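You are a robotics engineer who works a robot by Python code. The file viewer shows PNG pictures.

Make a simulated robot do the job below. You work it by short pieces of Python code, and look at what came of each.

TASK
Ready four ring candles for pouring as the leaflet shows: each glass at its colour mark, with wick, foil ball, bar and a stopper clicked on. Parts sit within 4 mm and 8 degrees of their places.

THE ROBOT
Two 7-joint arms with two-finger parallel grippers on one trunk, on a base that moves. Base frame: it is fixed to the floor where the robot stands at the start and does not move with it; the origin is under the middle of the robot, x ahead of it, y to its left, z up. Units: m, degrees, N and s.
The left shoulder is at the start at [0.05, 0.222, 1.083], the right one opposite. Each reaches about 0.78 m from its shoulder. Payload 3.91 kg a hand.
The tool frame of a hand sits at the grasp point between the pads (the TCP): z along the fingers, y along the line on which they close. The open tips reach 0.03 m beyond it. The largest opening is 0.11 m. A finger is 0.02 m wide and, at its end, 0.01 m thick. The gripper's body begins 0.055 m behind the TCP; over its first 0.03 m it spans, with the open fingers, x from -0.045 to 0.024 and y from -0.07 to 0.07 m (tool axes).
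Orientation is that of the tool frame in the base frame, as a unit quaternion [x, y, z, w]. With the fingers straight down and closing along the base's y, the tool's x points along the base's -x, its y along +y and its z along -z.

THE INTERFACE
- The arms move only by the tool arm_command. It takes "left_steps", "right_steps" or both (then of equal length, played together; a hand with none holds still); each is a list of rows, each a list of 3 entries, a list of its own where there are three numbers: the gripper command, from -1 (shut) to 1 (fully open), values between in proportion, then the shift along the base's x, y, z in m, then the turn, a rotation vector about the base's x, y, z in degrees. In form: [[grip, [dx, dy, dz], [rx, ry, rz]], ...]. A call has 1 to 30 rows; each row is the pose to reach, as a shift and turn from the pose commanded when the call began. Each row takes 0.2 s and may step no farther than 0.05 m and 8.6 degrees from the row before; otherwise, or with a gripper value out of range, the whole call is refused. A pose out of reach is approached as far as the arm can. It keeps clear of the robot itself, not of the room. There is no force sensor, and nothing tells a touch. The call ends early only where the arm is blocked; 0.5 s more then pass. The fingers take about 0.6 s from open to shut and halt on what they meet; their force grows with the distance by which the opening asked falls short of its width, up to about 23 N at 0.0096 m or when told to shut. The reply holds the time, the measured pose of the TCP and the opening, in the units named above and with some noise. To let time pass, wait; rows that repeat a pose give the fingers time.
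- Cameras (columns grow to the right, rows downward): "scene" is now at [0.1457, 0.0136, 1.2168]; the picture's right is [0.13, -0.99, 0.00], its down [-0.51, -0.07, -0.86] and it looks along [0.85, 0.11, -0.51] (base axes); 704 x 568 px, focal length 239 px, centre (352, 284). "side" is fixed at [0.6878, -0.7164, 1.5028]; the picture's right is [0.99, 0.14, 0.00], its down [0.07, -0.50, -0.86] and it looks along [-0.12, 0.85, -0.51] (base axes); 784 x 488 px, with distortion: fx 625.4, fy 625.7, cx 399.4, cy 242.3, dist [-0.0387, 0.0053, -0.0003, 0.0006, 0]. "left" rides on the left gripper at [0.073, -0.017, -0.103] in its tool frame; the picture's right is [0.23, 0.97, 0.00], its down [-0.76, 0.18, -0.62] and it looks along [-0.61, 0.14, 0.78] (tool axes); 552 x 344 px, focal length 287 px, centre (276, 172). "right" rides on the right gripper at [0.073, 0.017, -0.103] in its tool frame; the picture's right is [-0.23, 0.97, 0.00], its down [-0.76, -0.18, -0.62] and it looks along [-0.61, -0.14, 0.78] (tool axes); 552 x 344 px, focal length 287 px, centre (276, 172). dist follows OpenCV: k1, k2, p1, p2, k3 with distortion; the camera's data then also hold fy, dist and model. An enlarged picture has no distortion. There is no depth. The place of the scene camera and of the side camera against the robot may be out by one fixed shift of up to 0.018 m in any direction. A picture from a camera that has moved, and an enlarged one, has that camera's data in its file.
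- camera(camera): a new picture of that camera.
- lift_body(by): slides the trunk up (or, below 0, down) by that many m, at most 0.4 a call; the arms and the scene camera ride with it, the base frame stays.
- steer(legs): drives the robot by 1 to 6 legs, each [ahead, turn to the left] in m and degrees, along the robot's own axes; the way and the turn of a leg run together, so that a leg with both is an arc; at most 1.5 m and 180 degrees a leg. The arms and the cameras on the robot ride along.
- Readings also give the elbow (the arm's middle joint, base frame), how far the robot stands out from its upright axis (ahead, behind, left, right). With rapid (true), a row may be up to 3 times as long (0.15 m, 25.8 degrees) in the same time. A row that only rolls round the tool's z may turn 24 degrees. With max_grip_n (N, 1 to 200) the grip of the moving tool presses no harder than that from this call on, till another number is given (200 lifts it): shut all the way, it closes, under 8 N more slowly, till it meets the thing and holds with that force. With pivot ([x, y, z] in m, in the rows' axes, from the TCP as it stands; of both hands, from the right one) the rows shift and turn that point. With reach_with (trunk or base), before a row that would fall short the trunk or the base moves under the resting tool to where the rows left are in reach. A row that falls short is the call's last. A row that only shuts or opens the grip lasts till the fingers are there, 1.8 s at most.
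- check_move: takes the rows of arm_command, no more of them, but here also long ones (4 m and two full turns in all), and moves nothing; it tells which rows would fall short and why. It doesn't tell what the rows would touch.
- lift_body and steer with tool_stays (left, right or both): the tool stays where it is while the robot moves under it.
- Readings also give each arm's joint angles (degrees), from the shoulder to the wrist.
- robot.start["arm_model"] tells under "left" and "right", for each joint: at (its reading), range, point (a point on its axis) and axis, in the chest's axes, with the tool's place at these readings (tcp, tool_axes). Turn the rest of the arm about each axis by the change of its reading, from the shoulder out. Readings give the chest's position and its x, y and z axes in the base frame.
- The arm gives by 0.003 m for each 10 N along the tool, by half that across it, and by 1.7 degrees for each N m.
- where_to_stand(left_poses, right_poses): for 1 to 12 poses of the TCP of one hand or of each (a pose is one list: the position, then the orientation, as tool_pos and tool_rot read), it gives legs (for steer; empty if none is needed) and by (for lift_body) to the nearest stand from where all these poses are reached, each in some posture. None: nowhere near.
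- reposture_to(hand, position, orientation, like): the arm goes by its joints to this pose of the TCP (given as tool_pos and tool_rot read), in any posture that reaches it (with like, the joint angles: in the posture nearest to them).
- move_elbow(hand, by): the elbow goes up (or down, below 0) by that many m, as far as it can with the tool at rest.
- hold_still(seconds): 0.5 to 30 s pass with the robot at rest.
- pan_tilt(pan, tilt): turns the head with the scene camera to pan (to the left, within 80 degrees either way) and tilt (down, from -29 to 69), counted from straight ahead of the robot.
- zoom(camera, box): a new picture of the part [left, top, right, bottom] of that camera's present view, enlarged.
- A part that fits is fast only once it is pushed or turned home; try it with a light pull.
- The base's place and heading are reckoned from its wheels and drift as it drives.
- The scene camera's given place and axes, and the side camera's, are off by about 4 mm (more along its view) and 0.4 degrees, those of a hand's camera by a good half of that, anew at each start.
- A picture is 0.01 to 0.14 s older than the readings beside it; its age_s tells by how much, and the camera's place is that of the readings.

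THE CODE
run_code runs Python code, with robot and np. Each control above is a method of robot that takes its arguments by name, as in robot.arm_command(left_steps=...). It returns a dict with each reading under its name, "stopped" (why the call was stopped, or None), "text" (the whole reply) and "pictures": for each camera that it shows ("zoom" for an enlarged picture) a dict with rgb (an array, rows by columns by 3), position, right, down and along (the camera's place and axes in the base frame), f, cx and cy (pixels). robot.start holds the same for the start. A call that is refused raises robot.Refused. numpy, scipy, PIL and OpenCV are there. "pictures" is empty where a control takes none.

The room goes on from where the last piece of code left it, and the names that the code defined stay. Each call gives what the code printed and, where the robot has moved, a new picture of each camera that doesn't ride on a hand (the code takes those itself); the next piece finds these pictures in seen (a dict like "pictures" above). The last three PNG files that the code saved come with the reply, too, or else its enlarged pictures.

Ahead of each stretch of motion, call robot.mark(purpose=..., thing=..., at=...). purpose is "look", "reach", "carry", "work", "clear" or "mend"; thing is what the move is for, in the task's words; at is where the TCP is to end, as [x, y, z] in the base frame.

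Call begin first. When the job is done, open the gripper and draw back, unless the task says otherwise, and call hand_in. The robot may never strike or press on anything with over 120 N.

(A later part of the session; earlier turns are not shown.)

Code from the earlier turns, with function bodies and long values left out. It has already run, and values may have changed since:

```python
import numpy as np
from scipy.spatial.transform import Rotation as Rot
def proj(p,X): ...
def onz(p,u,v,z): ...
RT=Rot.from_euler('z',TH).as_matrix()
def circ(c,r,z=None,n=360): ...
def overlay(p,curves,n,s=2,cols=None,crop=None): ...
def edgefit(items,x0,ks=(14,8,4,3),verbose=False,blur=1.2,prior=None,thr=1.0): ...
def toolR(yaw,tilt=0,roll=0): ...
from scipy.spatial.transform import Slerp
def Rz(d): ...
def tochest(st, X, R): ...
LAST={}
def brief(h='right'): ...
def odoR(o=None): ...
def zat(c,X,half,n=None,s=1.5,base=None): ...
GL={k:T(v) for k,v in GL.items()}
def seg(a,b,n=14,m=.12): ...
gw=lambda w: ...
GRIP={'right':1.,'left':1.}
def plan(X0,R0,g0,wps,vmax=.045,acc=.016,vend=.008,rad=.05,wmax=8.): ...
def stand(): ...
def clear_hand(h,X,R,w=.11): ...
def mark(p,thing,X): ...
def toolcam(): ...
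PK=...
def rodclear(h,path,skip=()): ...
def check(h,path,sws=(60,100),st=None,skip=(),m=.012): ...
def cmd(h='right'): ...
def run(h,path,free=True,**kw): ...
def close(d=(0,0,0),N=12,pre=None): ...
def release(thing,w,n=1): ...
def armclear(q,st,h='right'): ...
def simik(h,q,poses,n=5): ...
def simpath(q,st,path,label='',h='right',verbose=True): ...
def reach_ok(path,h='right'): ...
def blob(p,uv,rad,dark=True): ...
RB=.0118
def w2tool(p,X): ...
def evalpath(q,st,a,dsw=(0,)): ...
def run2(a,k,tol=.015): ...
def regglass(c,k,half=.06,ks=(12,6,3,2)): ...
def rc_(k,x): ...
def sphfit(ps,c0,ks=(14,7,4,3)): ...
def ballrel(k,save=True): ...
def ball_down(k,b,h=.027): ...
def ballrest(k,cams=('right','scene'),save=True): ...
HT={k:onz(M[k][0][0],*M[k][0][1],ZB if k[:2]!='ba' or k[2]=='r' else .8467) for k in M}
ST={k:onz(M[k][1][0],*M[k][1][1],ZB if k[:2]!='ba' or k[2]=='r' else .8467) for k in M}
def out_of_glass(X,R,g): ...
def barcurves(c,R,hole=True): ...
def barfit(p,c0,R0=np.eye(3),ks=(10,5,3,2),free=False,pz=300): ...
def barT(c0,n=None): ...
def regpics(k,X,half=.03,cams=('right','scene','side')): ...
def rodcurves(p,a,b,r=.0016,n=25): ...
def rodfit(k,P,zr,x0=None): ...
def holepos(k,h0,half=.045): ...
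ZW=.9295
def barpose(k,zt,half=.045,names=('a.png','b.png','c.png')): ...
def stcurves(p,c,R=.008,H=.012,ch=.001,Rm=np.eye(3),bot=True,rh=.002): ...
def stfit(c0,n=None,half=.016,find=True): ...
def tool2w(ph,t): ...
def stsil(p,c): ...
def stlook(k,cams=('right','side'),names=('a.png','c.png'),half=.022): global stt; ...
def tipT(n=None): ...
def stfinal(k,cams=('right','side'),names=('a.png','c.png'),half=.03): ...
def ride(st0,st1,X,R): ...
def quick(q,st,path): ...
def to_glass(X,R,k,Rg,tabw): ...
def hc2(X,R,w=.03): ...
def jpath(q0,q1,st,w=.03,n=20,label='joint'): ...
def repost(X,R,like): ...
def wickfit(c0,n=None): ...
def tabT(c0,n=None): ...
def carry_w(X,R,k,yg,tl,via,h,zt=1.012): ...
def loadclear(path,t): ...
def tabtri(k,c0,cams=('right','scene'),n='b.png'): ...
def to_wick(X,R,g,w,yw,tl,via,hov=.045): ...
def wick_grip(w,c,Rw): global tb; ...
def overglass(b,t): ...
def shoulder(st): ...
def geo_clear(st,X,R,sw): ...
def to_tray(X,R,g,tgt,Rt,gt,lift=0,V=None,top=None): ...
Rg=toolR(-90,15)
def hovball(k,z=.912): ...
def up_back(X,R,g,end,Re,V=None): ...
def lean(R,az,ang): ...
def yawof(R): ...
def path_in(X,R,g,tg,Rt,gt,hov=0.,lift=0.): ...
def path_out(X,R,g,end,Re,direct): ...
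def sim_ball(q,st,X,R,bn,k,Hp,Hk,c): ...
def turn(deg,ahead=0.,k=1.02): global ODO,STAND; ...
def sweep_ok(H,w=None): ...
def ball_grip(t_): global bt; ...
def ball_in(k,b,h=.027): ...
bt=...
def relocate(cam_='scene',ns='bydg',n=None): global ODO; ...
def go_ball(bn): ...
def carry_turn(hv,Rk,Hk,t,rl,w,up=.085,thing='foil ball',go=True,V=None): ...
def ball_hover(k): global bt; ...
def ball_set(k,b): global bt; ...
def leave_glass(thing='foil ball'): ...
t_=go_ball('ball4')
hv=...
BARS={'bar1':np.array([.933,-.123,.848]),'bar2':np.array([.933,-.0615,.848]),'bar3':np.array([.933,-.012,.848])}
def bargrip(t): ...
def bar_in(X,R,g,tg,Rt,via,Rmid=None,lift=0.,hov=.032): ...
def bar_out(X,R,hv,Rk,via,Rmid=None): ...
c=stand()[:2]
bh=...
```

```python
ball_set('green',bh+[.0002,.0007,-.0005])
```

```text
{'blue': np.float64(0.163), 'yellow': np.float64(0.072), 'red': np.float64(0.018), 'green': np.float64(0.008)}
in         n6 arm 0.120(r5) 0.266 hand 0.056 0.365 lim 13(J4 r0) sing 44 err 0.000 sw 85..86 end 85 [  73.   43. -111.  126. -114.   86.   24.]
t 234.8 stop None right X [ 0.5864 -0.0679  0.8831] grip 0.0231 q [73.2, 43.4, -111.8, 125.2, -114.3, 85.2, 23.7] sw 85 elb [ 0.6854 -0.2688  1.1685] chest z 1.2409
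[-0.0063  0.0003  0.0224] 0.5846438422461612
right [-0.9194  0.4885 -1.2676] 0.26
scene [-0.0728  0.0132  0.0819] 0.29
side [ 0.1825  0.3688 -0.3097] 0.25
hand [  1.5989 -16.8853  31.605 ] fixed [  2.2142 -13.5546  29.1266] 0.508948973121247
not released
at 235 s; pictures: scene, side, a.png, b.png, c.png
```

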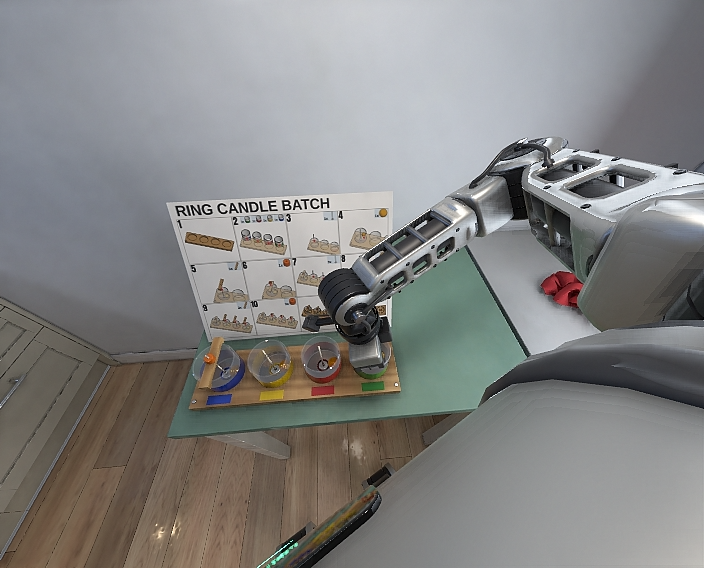

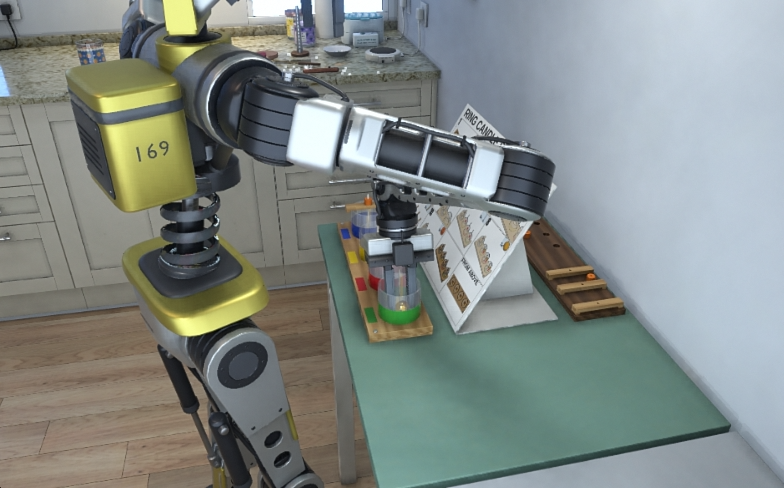

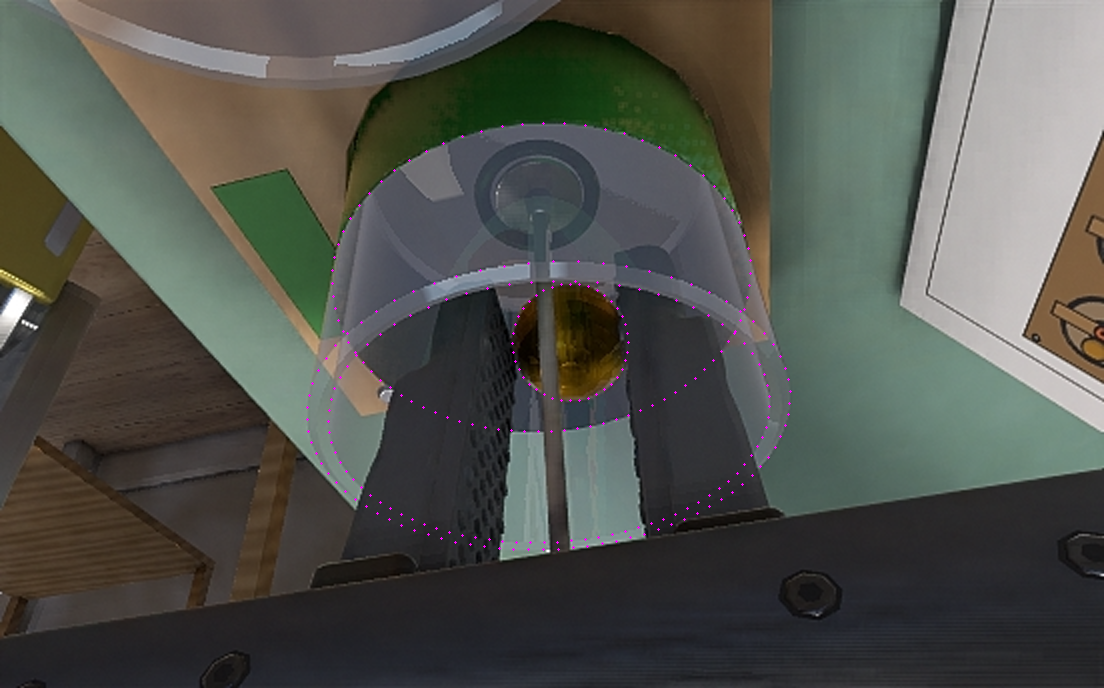

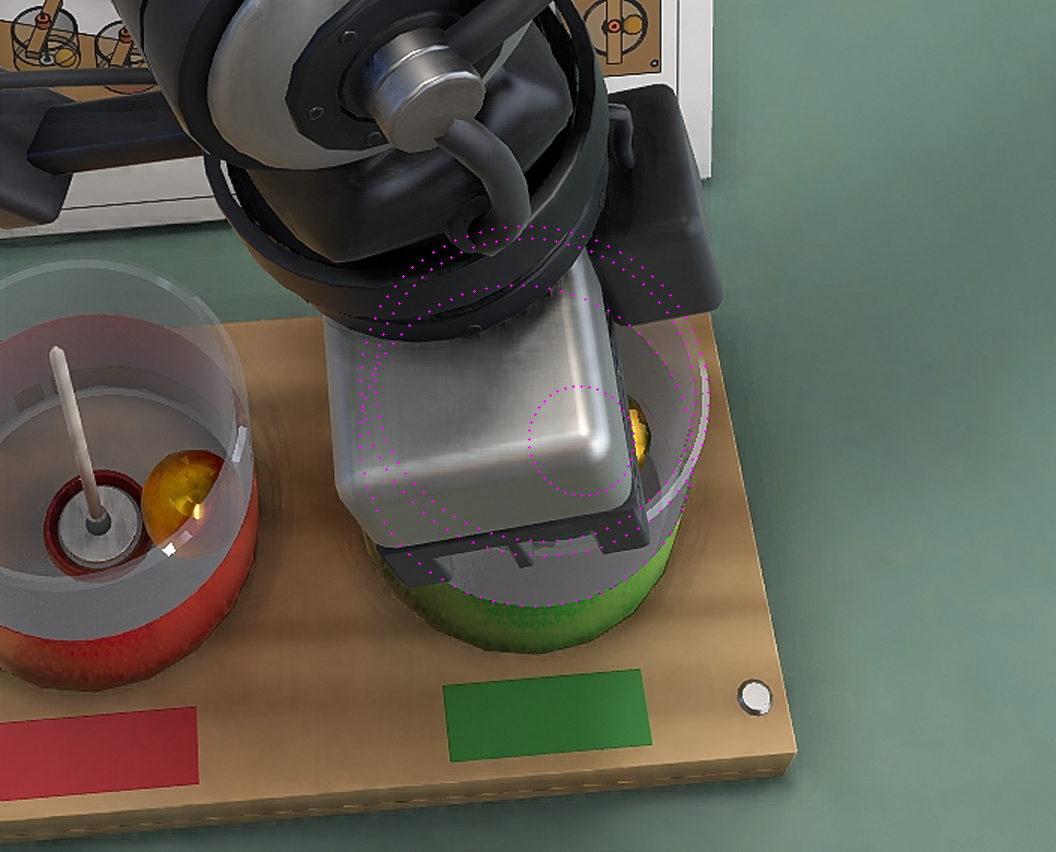

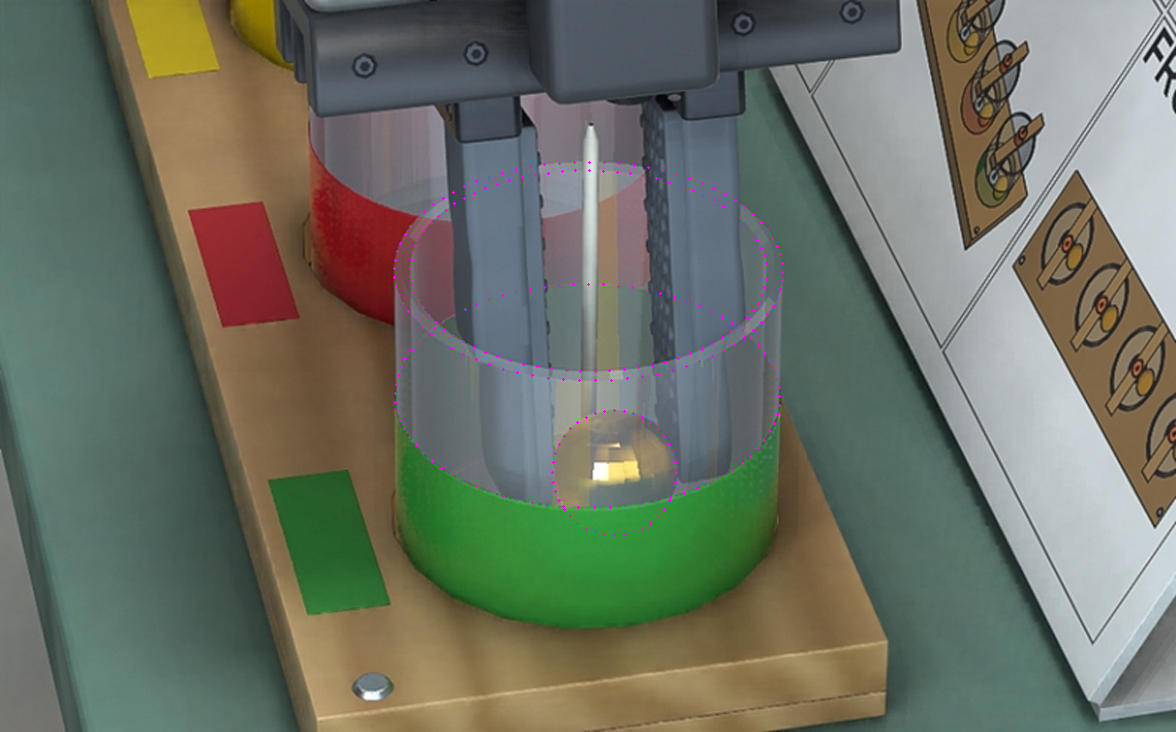

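```python
X,R=cmd(); run('right',[(X+[-.0015,0,-.0005],R,-1.)],free=False)
bh,bf=ballrel('green',save=False); d=(bh-GL['green'])*1000
if abs(d[0])<1.2 and -19.5<d[1]<-15:
    release('foil ball',.027,2); brief(); ballrest('green',cams=('right',)); zat('side',GL['green']+[0,0,.03],.05,'c.png')
```

```text
right [ 0.2208  0.7105 -0.929 ] 0.26
scene [-0.0894 -0.0034  0.0423] 0.3
side [ 0.132   0.1427 -0.1395] 0.25
hand [  0.4128 -16.9346  31.5208] fixed [  1.313  -13.9734  29.1337] 0.5456029975797516
t 235.8 stop None right X [ 0.5853 -0.0677  0.8816] grip 0.0269 q [73.1, 43.3, -111.8, 125.5, -114.4, 85.3, 24.0] sw 85 elb [ 0.6854 -0.2688  1.1685] chest z 1.2409
ball at [ -2.4968 -22.5813  15.7403] 0.44765008612521406
at 236 s; pictures: scene, side, a.png, c.png
```

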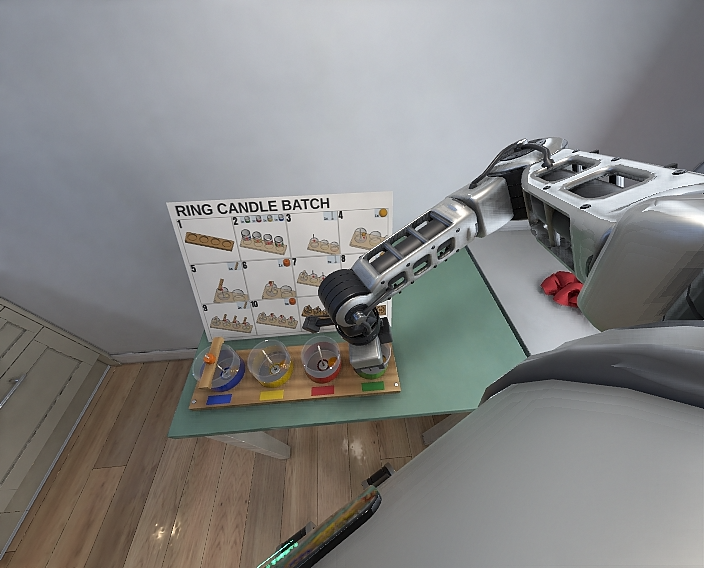

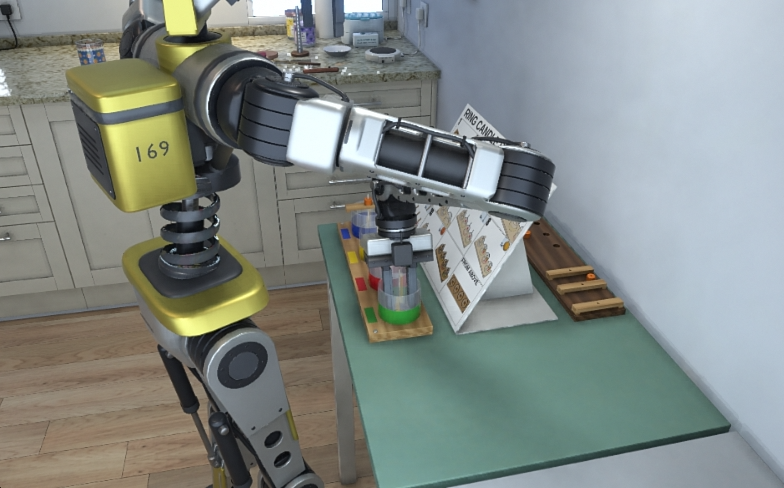

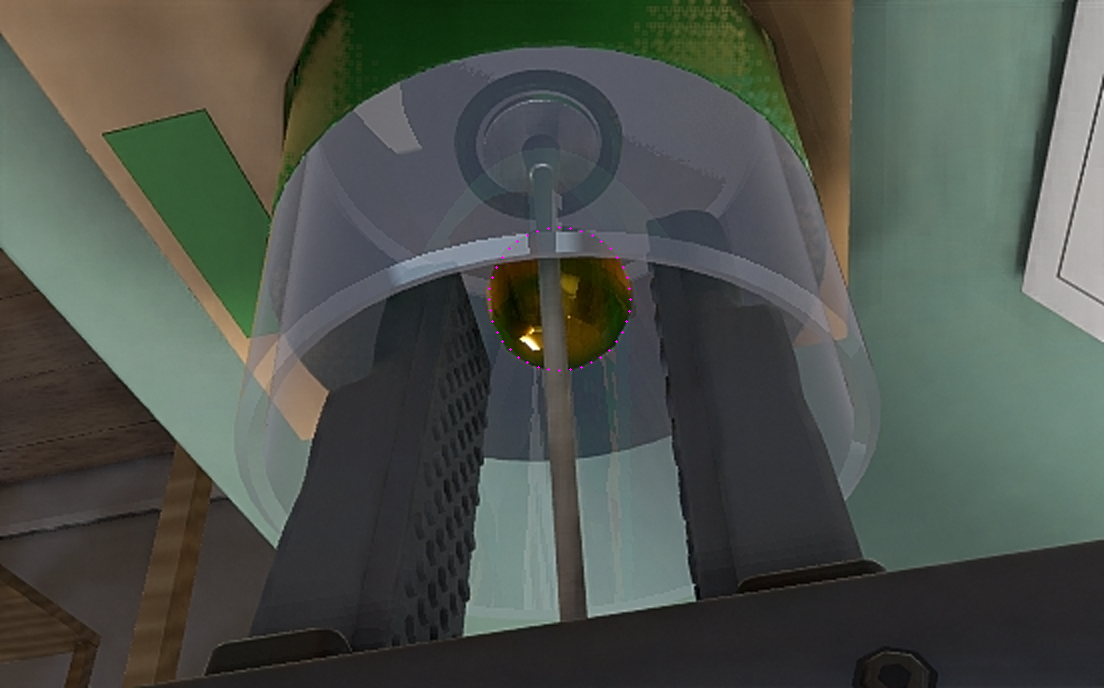

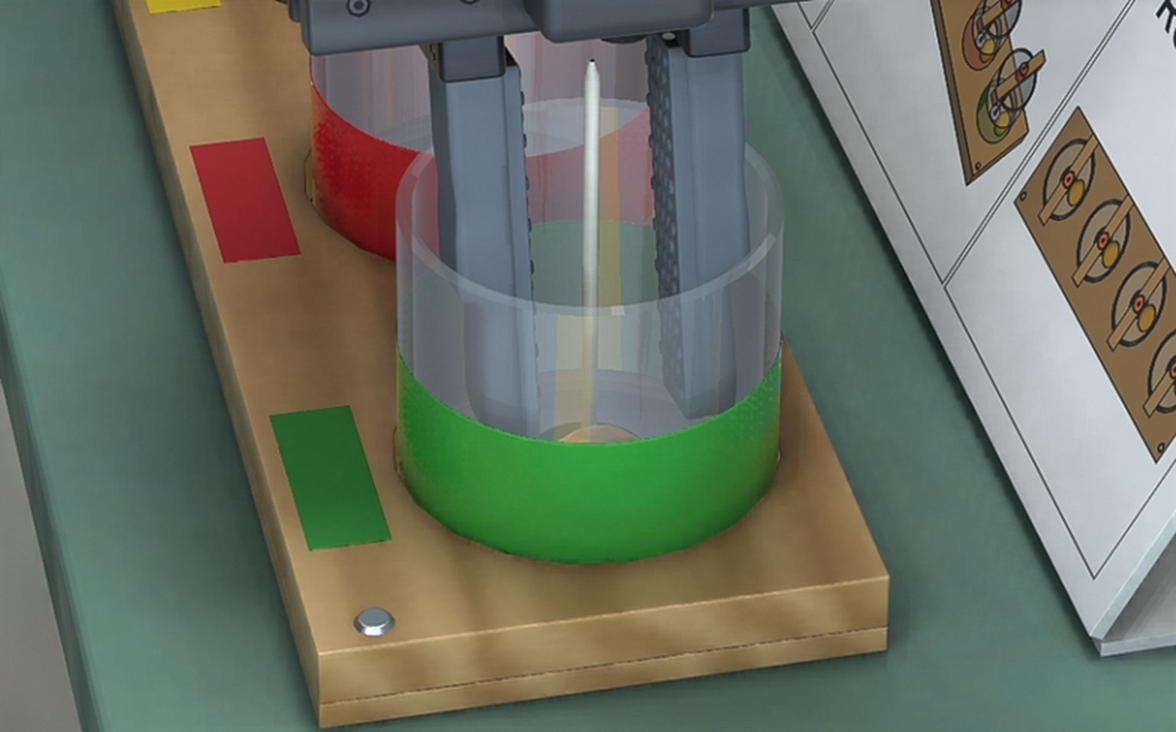

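```python
for k in BARS: BARS[k]=np.r_[(HT[k][:2]+ST[k][:2])/2,.848]
st=stand(); q=np.array(LAST['right_joint angles']); X,R=cmd()
def dense(path,n=2):
    o=[path[0]]
    for a_,b_ in zip(path[:-1],path[1:]):
        sl=Slerp([0,1],Rot.from_matrix([a_[1],b_[1]]))
        for t in np.linspace(0,1,n+1)[1:]: o.append((a_[0]*(1-t)+b_[0]*t,sl(t).as_matrix(),a_[2]*(1-t)+b_[2]*t))
    return o
def handmin(path): return np.array([clear_hand('right',X_,R_,(g+1)*.055) for X_,R_,g in dense(path)]).min(0)
t1=15; R1=toolR(-270,t1); tg=BARS['bar1']-R1@bargrip(t1); Rk=toolR(-90,t1); h1=np.r_[GL['green'][:2],ZW+.008+.0125]-Rk@bargrip(t1)
def p_in(V1,V2,y1,y2):
    return plan(X,R,GRIP['right'],[(X+[0,0,.09],R,GRIP['right'],.015),(V1,toolR(y1,15),None,.08),(V2,toolR(y2,15),None,.1),(tg+[-.005,-.04,.07],R1,1.,.05),(tg+[0,0,.032],R1,1.)],vend=.006)
def p_out(X0,V1,V2,y1,y2,hv):
    return plan(X0,R1,gw(.092),[(X0+[0,0,.028],R1,None,.02),(X0+[-.005,-.05,.07],R1,None,.04),(V2,toolR(y2,15),None,.1),(V1,toolR(y1,15),None,.08),(hv+[0,0,.02],Rk,None,.02),(hv,Rk,None)],vend=.006)
res=[]
for V1 in([.63,-.17,1.0],[.645,-.19,1.0],[.65,-.21,.99]):
    for V2 in([.76,-.29,.98],[.78,-.26,.97],[.75,-.32,.98]):
        for y1,y2 in((-135,-205),(-150,-220),(-125,-190)):
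            a=p_in(np.array(V1),np.array(V2),y1,y2); b=p_out(tg,np.array(V1),np.array(V2),y1,y2,h1)
            r1=quick(q,st,a+plan(a[-1][0],R1,1.,[(tg,R1,None)])); r2=quick(r1[0],st,b)
            res.append((round(min(handmin(a)[0],handmin(b)[0]),3),round(min(r1[1],r2[1]),3),round(min(r1[3],r2[3]),1),len(a),len(b),V1,V2,y1,y2))
for r in sorted(res,key=lambda r:-min(r[0],.035)-r[2]*.001+r[3]*.0003)[:10]: print(r)
```

```text
(np.float64(0.03), np.float64(0.038), np.float64(8.8), 29, 28, [0.63, -0.17, 1.0], [0.75, -0.32, 0.98], -150, -220)
(np.float64(0.027), np.float64(0.038), np.float64(8.9), 29, 28, [0.63, -0.17, 1.0], [0.76, -0.29, 0.98], -150, -220)
(np.float64(0.027), np.float64(0.038), np.float64(8.9), 29, 28, [0.645, -0.19, 1.0], [0.75, -0.32, 0.98], -150, -220)
(np.float64(0.027), np.float64(0.038), np.float64(8.4), 29, 28, [0.63, -0.17, 1.0], [0.75, -0.32, 0.98], -135, -205)
(np.float64(0.026), np.float64(0.038), np.float64(8.7), 29, 28, [0.65, -0.21, 0.99], [0.75, -0.32, 0.98], -150, -220)
(np.float64(0.025), np.float64(0.038), np.float64(8.8), 29, 28, [0.65, -0.21, 0.99], [0.76, -0.29, 0.98], -150, -220)
(np.float64(0.025), np.float64(0.038), np.float64(8.5), 29, 28, [0.645, -0.19, 1.0], [0.75, -0.32, 0.98], -135, -205)
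(np.float64(0.025), np.float64(0.038), np.float64(8.4), 29, 28, [0.65, -0.21, 0.99], [0.75, -0.32, 0.98], -135, -205)
(np.float64(0.025), np.float64(0.038), np.float64(8.0), 29, 28, [0.65, -0.21, 0.99], [0.75, -0.32, 0.98], -125, -190)
(np.float64(0.025), np.float64(0.038), np.float64(7.9), 29, 28, [0.63, -0.17, 1.0], [0.75, -0.32, 0.98], -125, -190)
at 236 s; pictures: none, as the robot has not moved
```

```python
V1,V2=np.array([.63,-.17,1.0]),np.array([.75,-.32,.98])
a=plan(X,R,GRIP['right'],[(X+[0,0,.1],R,GRIP['right'],.018),(V1,toolR(-150,15),None,.08),(V2,toolR(-220,15),None,.1),(tg+[-.005,-.04,.07],R1,1.,.05),(tg+[0,0,.032],R1,1.)],vend=.006,acc=.012)
ev=evalpath(q,st,a,(-6,0,6)); print(np.round(ev,3).tolist(),handmin(a),rodclear('right',dense(a,4))); print(np.round([x[0]-X for x in a[:6]],4))
if len(a)<=30 and check('right',a,sws=()) and ev[:,0].min()>.02 and handmin(a)[0]>.022:
    mark('reach','bar',tg); run('right',a); brief(); print(armclear(LAST['right_joint angles'],stand()))
    p=zat('right',BARS['bar1'],.045); cb,Rbar,ang,e=barfit(p,BARS['bar1'].copy()); print(cb,ang,e,w2tool(p,cb)); overlay(p,barcurves(cb,Rbar),'a.png',2)
    for k in('green','red','yellow','blue'): print(k,end=' '); ballrest(k,cams=('scene',),save=k=='x')
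    zat('scene',np.array([.585,.085,.86]),.15,'b.png')
```

```text
[[0.044, 0.472, 8.293, 0.0, 67.372, 80.697, 45.247], [0.044, 0.45, 8.292, 0.0, 74.583, 76.703, 46.036], [0.044, 0.442, 8.29, 0.0, 82.198, 72.301, 46.355]] [0.031  0.0168] {'blue': np.float64(0.167), 'yellow': np.float64(0.078), 'red': np.float64(0.029), 'green': np.float64(0.011)}
[[ 0.      0.      0.0128]
 [ 0.      0.      0.0369]
 [ 0.      0.      0.0726]
 [ 0.0039 -0.0087  0.1002]
 [ 0.0099 -0.022   0.1037]
 [ 0.016  -0.0356  0.106 ]]
rows 30 hand leaf 0.032 wall 0.017 | {'blue': 0.167, 'yellow': 0.078, 'red': 0.029, 'green': 0.011} | right hand would fall short: row 27, 28, 29, 30 (row 27: joint 7 at its end (1 is at the shoulder); short by 0.004 m and 57.0 degrees; another posture of the arm reaches the last pose; with reach_with the robot looks for a place from which the rows are in reach)
at 236 s; pictures: scene, side
```

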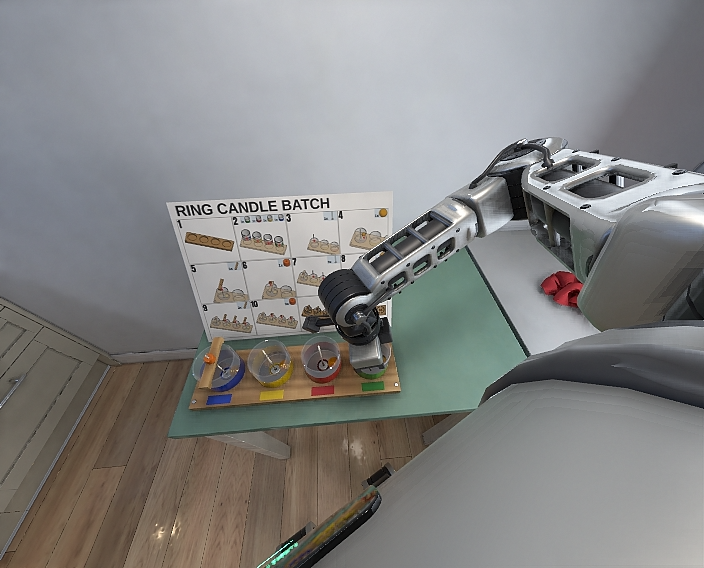

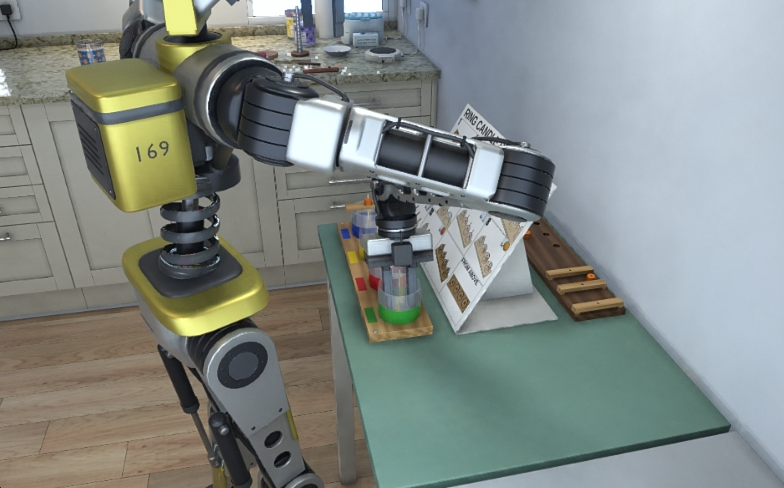

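```python
def rowsof(h,path):
    X0,R0=cmd(h); M=odoR().T@RT; o=[]; pv=np.zeros(3)
    for X_,R_,g in path:
        v=Rot.from_matrix(R_@R0.T).as_rotvec(degrees=True); n=np.linalg.norm(v)
        if n>90:
            v2=v*(n-360)/n
            if np.linalg.norm(v2-pv)<np.linalg.norm(v-pv): v=v2
        pv=v; o.append([float(g),[float(a) for a in M@(X_-X0)],[float(a) for a in M@v]])
    return o
print(np.round([r[2] for r in rowsof('right',a)][-8:],1))
if check('right',a,sws=()):
    mark('reach','bar',tg); run('right',a); brief(); print(armclear(LAST['right_joint angles'],stand()))
    p=zat('right',BARS['bar1'],.045); cb,Rbar,ang,e=barfit(p,BARS['bar1'].copy()); print(cb,ang,e,w2tool(p,cb)); overlay(p,barcurves(cb,Rbar),'a.png',2)
    for k in('green','red','yellow','blue'): print(k,end=' '); ballrest(k,cams=('scene',),save=k=='x')
    zat('scene',np.array([.585,.085,.86]),.15,'b.png')
```

```text
[[   0.1   -0.1 -151.8]
 [   0.1   -0.1 -159.6]
 [   0.1   -0.1 -167.4]
 [   0.1   -0.1 -174.8]
 [   0.1   -0.1 -180. ]
 [   0.1   -0.1 -180. ]
 [   0.1   -0.1 -180. ]
 [   0.1   -0.1 -180. ]]
rows 30 hand leaf 0.032 wall 0.017 | {'blue': 0.167, 'yellow': 0.078, 'red': 0.029, 'green': 0.011} | every row is in reach
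t 242.2 stop None right X [ 0.9335 -0.1276  0.8989] grip 0.1099 q [75.7, 46.6, -98.7, 48.9, -69.9, 62.8, 111.6] sw 76 elb [ 0.6843 -0.2828  1.1852] chest z 1.2407
(np.float64(0.04778259314325832), np.float64(0.044819270958492405), array([ 0.6834, -0.2843,  1.1833]))
[ 0.9351 -0.1254  0.8492] [3.1149 0.0025 0.9656] 0.24669215208656567 [ 0.0122 -0.0018  0.0488]
green ball at [ -2.5246 -21.5917  16.5246] 0.30391978207483455
red ball at [ -1.1013 -22.2455  16.5299] 0.29411870511215177
yellow ball at [  1.395  -21.5453  16.3639] 0.4652994009920005
blue ball at [ -0.9245 -22.0839  16.4791] 0.3278698947191374
at 242 s; pictures: scene, side, a.png, b.png
```

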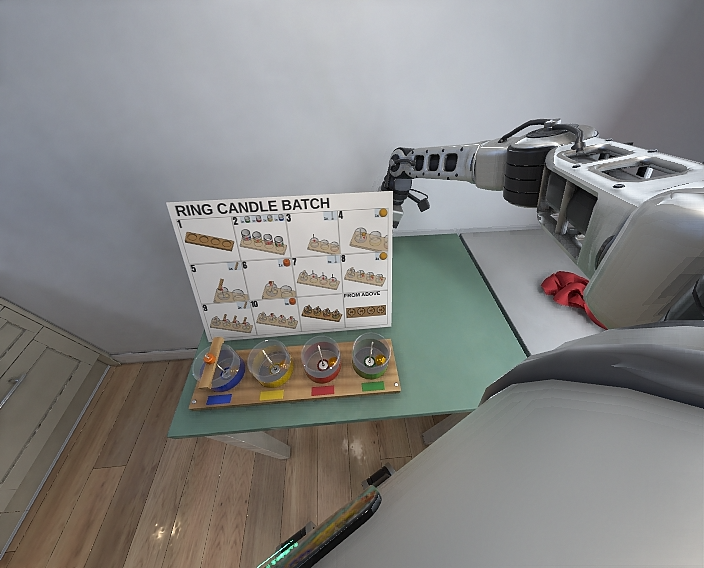

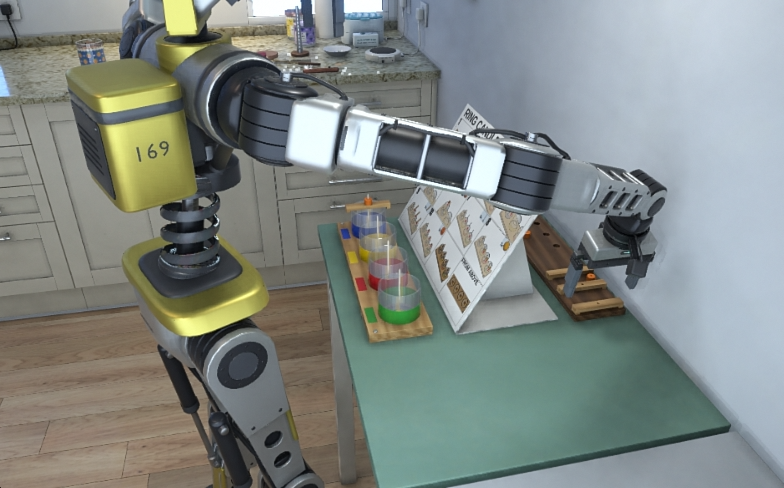

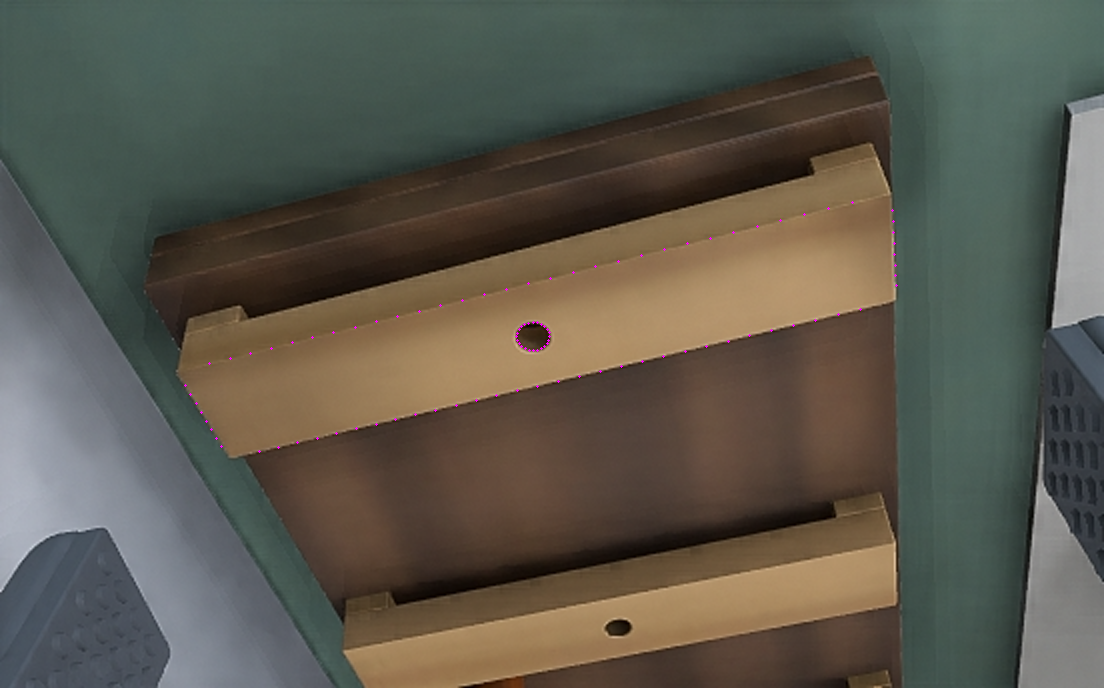

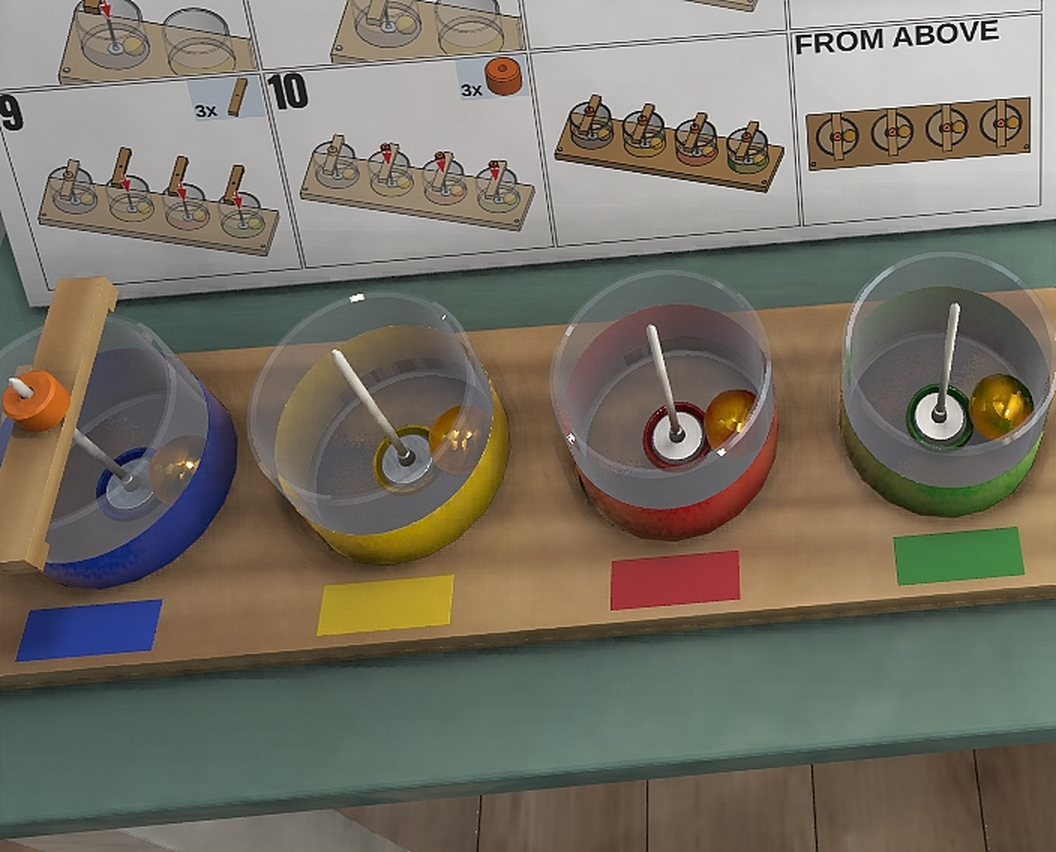

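```python
print(PK if isinstance(PK,dict) else None, GL)
def barfit2(p,c0,pz=100,ks=(10,5,3,2),find=True,yaw0=0):
    if find:
        u,ar=blob(p,proj(p,c0)[0],.0062*p['f']/np.linalg.norm(c0-p['position'])); c0=onz(p,*u,c0[2])
    x,e=edgefit([(p,lambda x:barcurves(x[:3],Rz(np.degrees(x[3]))))],np.r_[c0,yaw0],ks=ks,prior=lambda x:np.r_[(x[2]-c0[2])*pz])
    return x[:3],np.degrees(x[3]),e
for pz in(30,300,1e4): print(pz,barfit2(p,BARS['bar1'].copy(),pz))
p2=zat('right',BARS['bar2'],.045); print('bar2',barfit2(p2,BARS['bar2'].copy(),30))
Xm,Rm=toolcam(); print(Xm,cmd()[0],yawof(Rm))
ps=zat('side',BARS['bar1']+[0,0,.015],.04); cs,ys,e=barfit2(ps,BARS['bar1'].copy(),1e4,find=False); print('side',cs,ys,e)
dS=cs-barfit2(p,BARS['bar1'].copy(),1e4)[0]; w=.11
tips=[np.array([[sx*.01,sy*(w/2+t),.0255] for sx,t in((-1,0),(1,0),(1,.0105),(-1,.0105))])@Rm.T+Xm+dS for sy in(-1,1)]
overlay(ps,barcurves(cs,Rz(ys))+[np.concatenate([seg(t[i],t[(i+1)%4],8,0) for i in range(4)]) for t in tips],'b.png',1.5)
```

```text
{'blue': array([0.5852, 0.2299, 0.8411]), 'yellow': array([0.585 , 0.1325, 0.8411]), 'red': array([0.5848, 0.0351, 0.8411]), 'green': array([ 0.5847, -0.0623,  0.8411])} {'green': array([ 0.5852, -0.0626,  0.8301]), 'red': array([0.5861, 0.0347, 0.8301]), 'blue': array([0.5851, 0.2298, 0.8301]), 'yellow': array([0.5861, 0.1327, 0.83  ])}
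30 (array([ 0.9351, -0.1254,  0.8492]), np.float64(1.3694372869563374), np.float64(0.5255127119268733))
300 (array([ 0.9351, -0.1254,  0.8492]), np.float64(1.3431886968441917), np.float64(0.5172167776269818))
10000.0 (array([ 0.9351, -0.1254,  0.8492]), np.float64(1.3494238643700103), np.float64(0.530360237710523))
bar2 (array([ 0.9357, -0.0648,  0.8491]), np.float64(0.15589217464323069), np.float64(0.4973671962876657))
[ 0.9328 -0.126   0.9005] [ 0.9333 -0.1276  0.8991] 89.73591176209204
side [ 0.9328 -0.1231  0.848 ] 1.4031197908471422 0.6352948611564815
at 242 s; pictures: b.png
```

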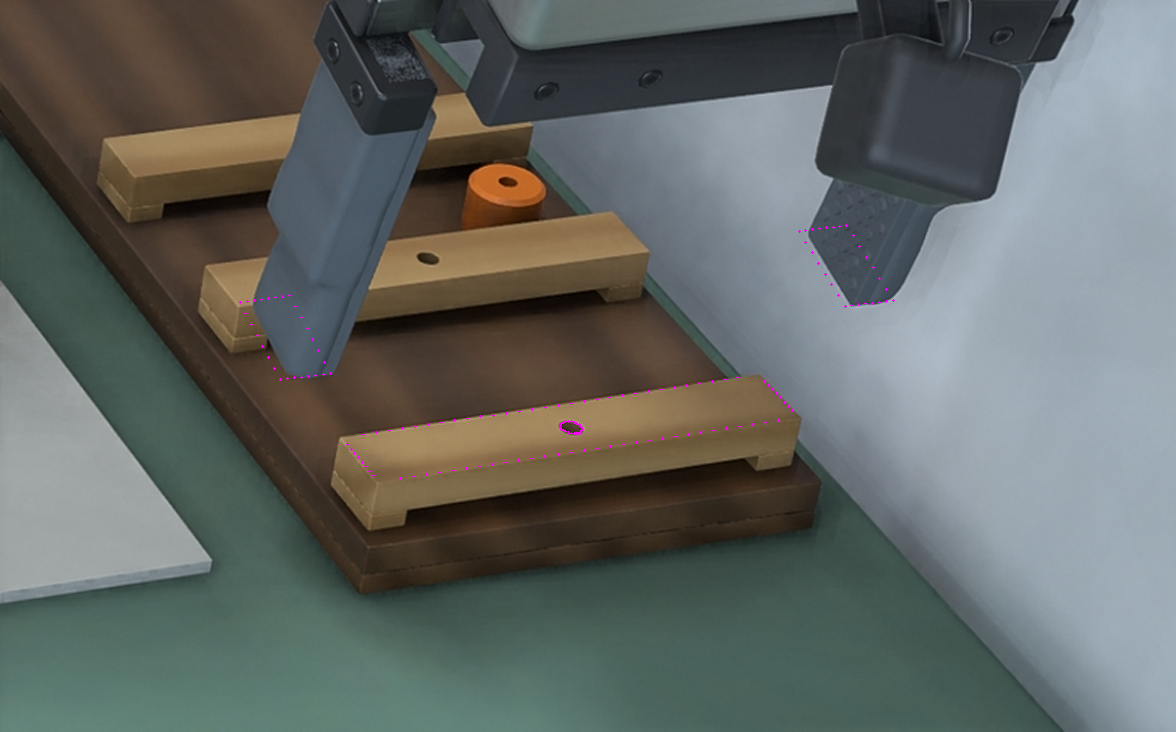

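```python
def bar_grip(t_,dyaw,tilt):
    global brt
    X,R=cmd(); bg=bargrip(tilt); R2=Rz(dyaw)@R; X2=X+R@t_-R2@bg
    b=plan(X,R,1.,[(np.r_[X2[:2],X[2]*.6+X2[2]*.4],R2,None,.006),(X2,R2,gw(.104))],vmax=.02,acc=.008,vend=.004)
    qq,cl,lim=simpath(LAST['right_joint angles'],stand(),b,'down')
    if not(cl>.011 and reach_ok(b) and run('right',b)): return False
    Xm,Rm=toolcam(); p=zat('right',Xm+Rm@bg,.04); cb,yb,e=barfit2(p,Xm+Rm@bg); t2=w2tool(p,cb); print('bar in tool',t2,bg,yb,yawof(Rm),e); overlay(p,barcurves(cb,Rz(yb)),'a.png',2)
    d=t2-bg
    if np.abs(d).max()>.004 or e>1: return False
    d=np.where(np.abs(d)>.0012,d,0); close(cmd()[1]@d,N=12,pre=gw(.1) if d.any() else None); brief()
    brt=barheld(bg+0,'a.png'); return True
def barheld(t0,n=None):
    Xm,Rm=toolcam(); p=zat('right',Xm+Rm@t0,.04); c0=tool2w(p,t0)
    u,ar=blob(p,proj(p,c0)[0],.006*p['f']/np.linalg.norm(c0-p['position'])); c1=onz(p,*u,c0[2])
    mkR=lambda x:Rz(np.degrees(x[3]))@Rot.from_rotvec([x[4],0,0]).as_matrix()
    x,e=edgefit([(p,lambda x:barcurves(x[:3],mkR(x)))],np.r_[c1,0,0],ks=(10,5,3,2))
    if n: overlay(p,barcurves(x[:3],mkR(x)),n,2)
    t=w2tool(p,x[:3]); print('held',t,'yaw %.1f roll %.1f e %.2f'%(np.degrees(x[3]),np.degrees(x[4]),e)); return t
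cb,yb,e=barfit2(p,BARS['bar1'].copy())
if bar_grip(w2tool(p,cb),1.3,15): zat('side',BARS['bar1']+[0,0,.005],.04,'b.png')
```

```text
down       n4 arm 0.041(r3) 0.041 hand 0.075 0.014 lim 39(J4 r3) sing 45 err 0.000 sw 75..76 end 75 [ 72.  43. -98.  41. -68.  62. 105.]
bar in tool [-0.0004  0.0005  0.0199] [0.0002 0.     0.0198] 1.4440871213840862 91.15437980710868 0.4778776265467909
t 244.1 stop None right X [ 0.9358 -0.1321  0.8682] grip 0.0934 q [71.3, 42.7, -97.2, 40.6, -67.8, 61.8, 104.7] sw 76 elb [ 0.6858 -0.2656  1.1653] chest z 1.2407
held [-0.0004  0.0004  0.02  ] yaw 1.1 roll 2.0 e 0.26
at 244 s; pictures: scene, side, a.png, b.png
```

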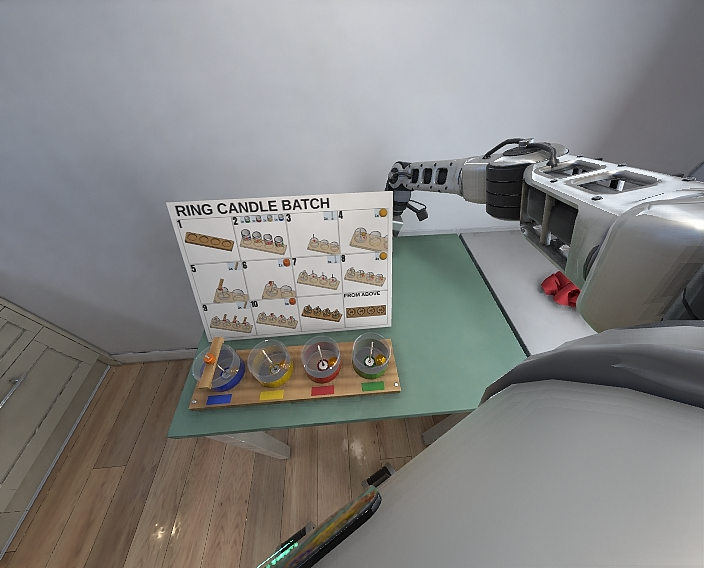

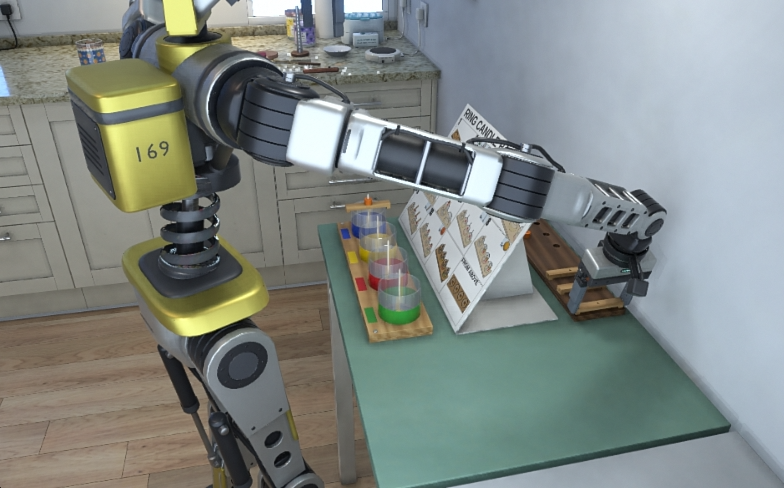

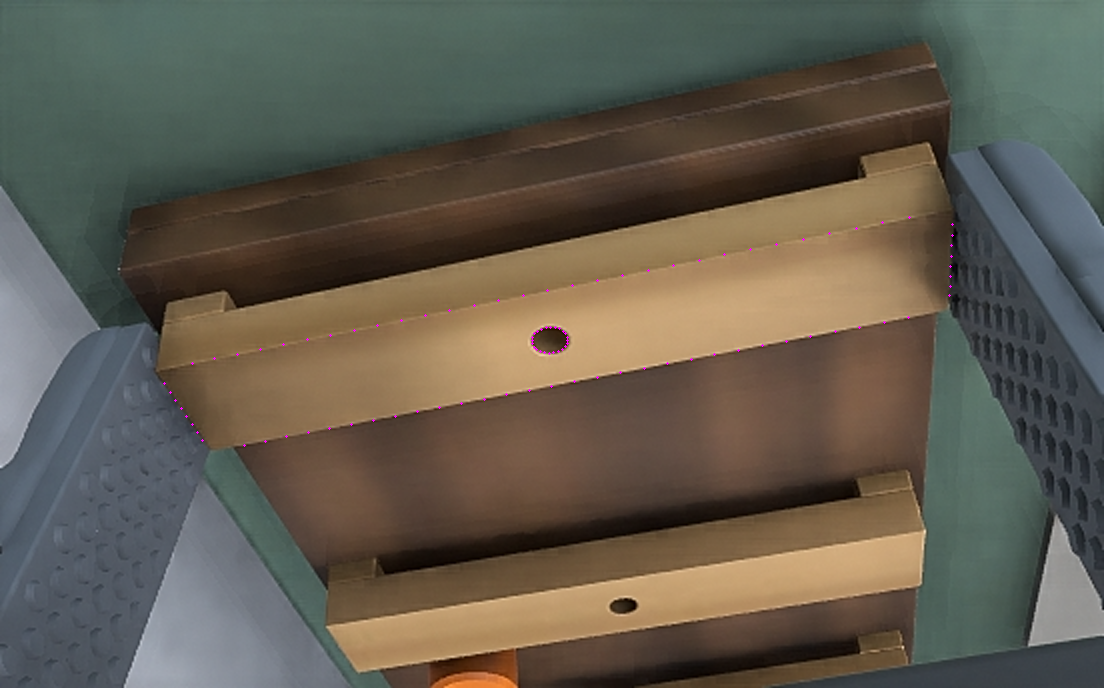

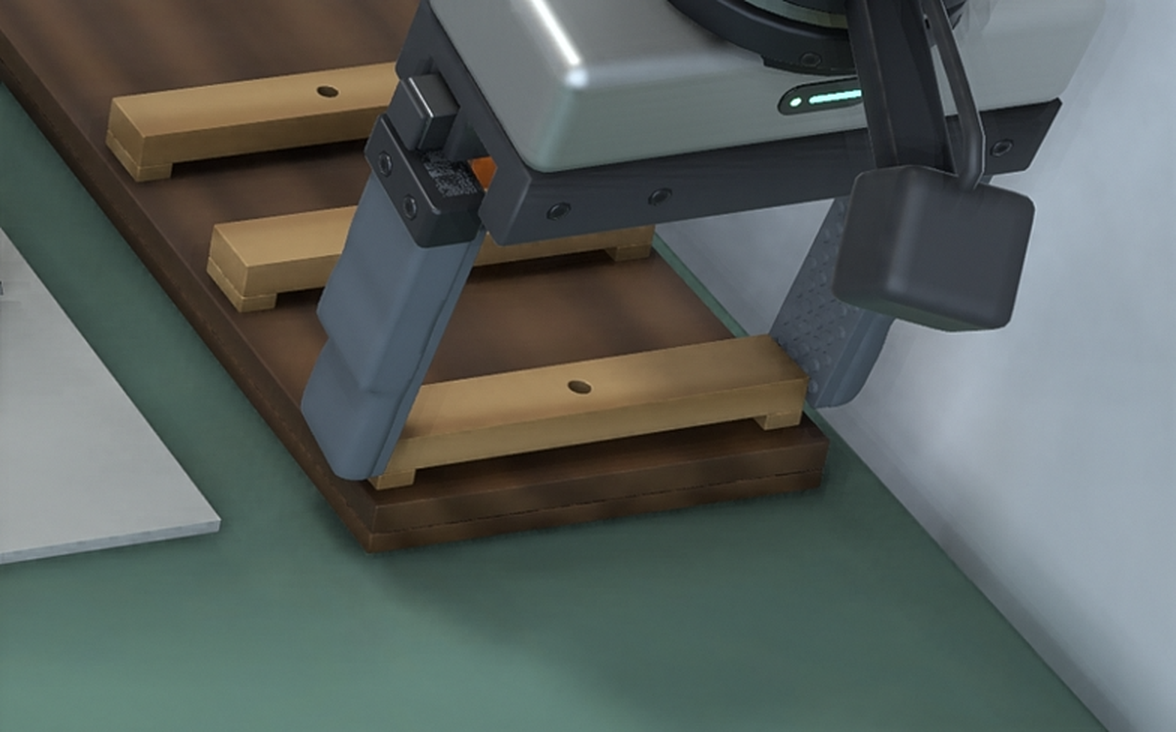

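```python
st=stand(); q=np.array(LAST['right_joint angles']); X,R=cmd()
h1=np.r_[GL['green'][:2],ZW+.008+.0125]-Rk@brt
b=plan(X,R,-1.,[(X+[0,0,.03],R,None,.02),(X+[-.008,-.05,.07],R,None,.04),(V2,toolR(-220,15),None,.1),(V1,toolR(-150,15),None,.08),(h1+[0,0,.025],Rk,None,.02),(h1,Rk,None)],vend=.006)
bw=[(x_,r_,gw(.094)) for x_,r_,g in b]; ev=evalpath(q,st,b,(-6,0,6)); print(np.round(ev,3).tolist(),handmin(bw))
Q=np.array([x_+r_@brt for x_,r_,g in dense(b,4)]); print('bar top near the wick',Q[np.linalg.norm(Q[:,:2]-GL['green'][:2],axis=1)<.06][[0,5,10,15],:])
if check('right',bw,sws=()) and ev[:,0].min()>.02 and handmin(bw)[0]>.022:
    mark('carry','bar',h1+[0,0,-.044]); run('right',b); brief()
    brt=barheld(brt); P=regpics('green',GL['green']+[0,0,.10],.04); hb=tool2w(P['right'],brt); print((hb-GL['green'])*1000)
    for c,n,s in(('right','a.png',2),('scene','b.png',1.5),('side','c.png',1.5)): overlay(P[c],barcurves(hb,np.eye(3))+[circ(np.r_[GL['green'][:2],ZW],.0016,None,10)],n,s)
```

```text
[[0.041, 0.383, 8.874, 0.0, 83.046, 87.226, 43.327], [0.041, 0.373, 8.873, 0.0, 87.992, 81.233, 44.478], [0.041, 0.371, 8.871, 0.0, 92.72, 75.281, 45.122]] [0.0315 0.0137]
bar top near the wick [[ 0.6043 -0.1162  0.9777]
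 [ 0.5979 -0.0982  0.9768]
 [ 0.5917 -0.0806  0.9759]
 [ 0.5873 -0.0682  0.9705]]
rows 28 hand leaf 0.031 wall 0.014 | {'blue': 0.191, 'yellow': 0.124, 'red': 0.098, 'green': 0.047} | every row is in reach
t 250.2 stop None right X [ 0.5852 -0.0569  0.9694] grip 0.0931 q [83.6, 44.6, -103.4, 133.3, -99.2, 93.7, 25.4] sw 86 elb [ 0.6916 -0.27    1.2066] chest z 1.2371
held [-0.0003  0.0004  0.0199] yaw 0.1 roll -0.6 e 0.25
[  0.9379   0.2263 118.8772]
at 250 s; pictures: scene, side, a.png, b.png, c.png
```

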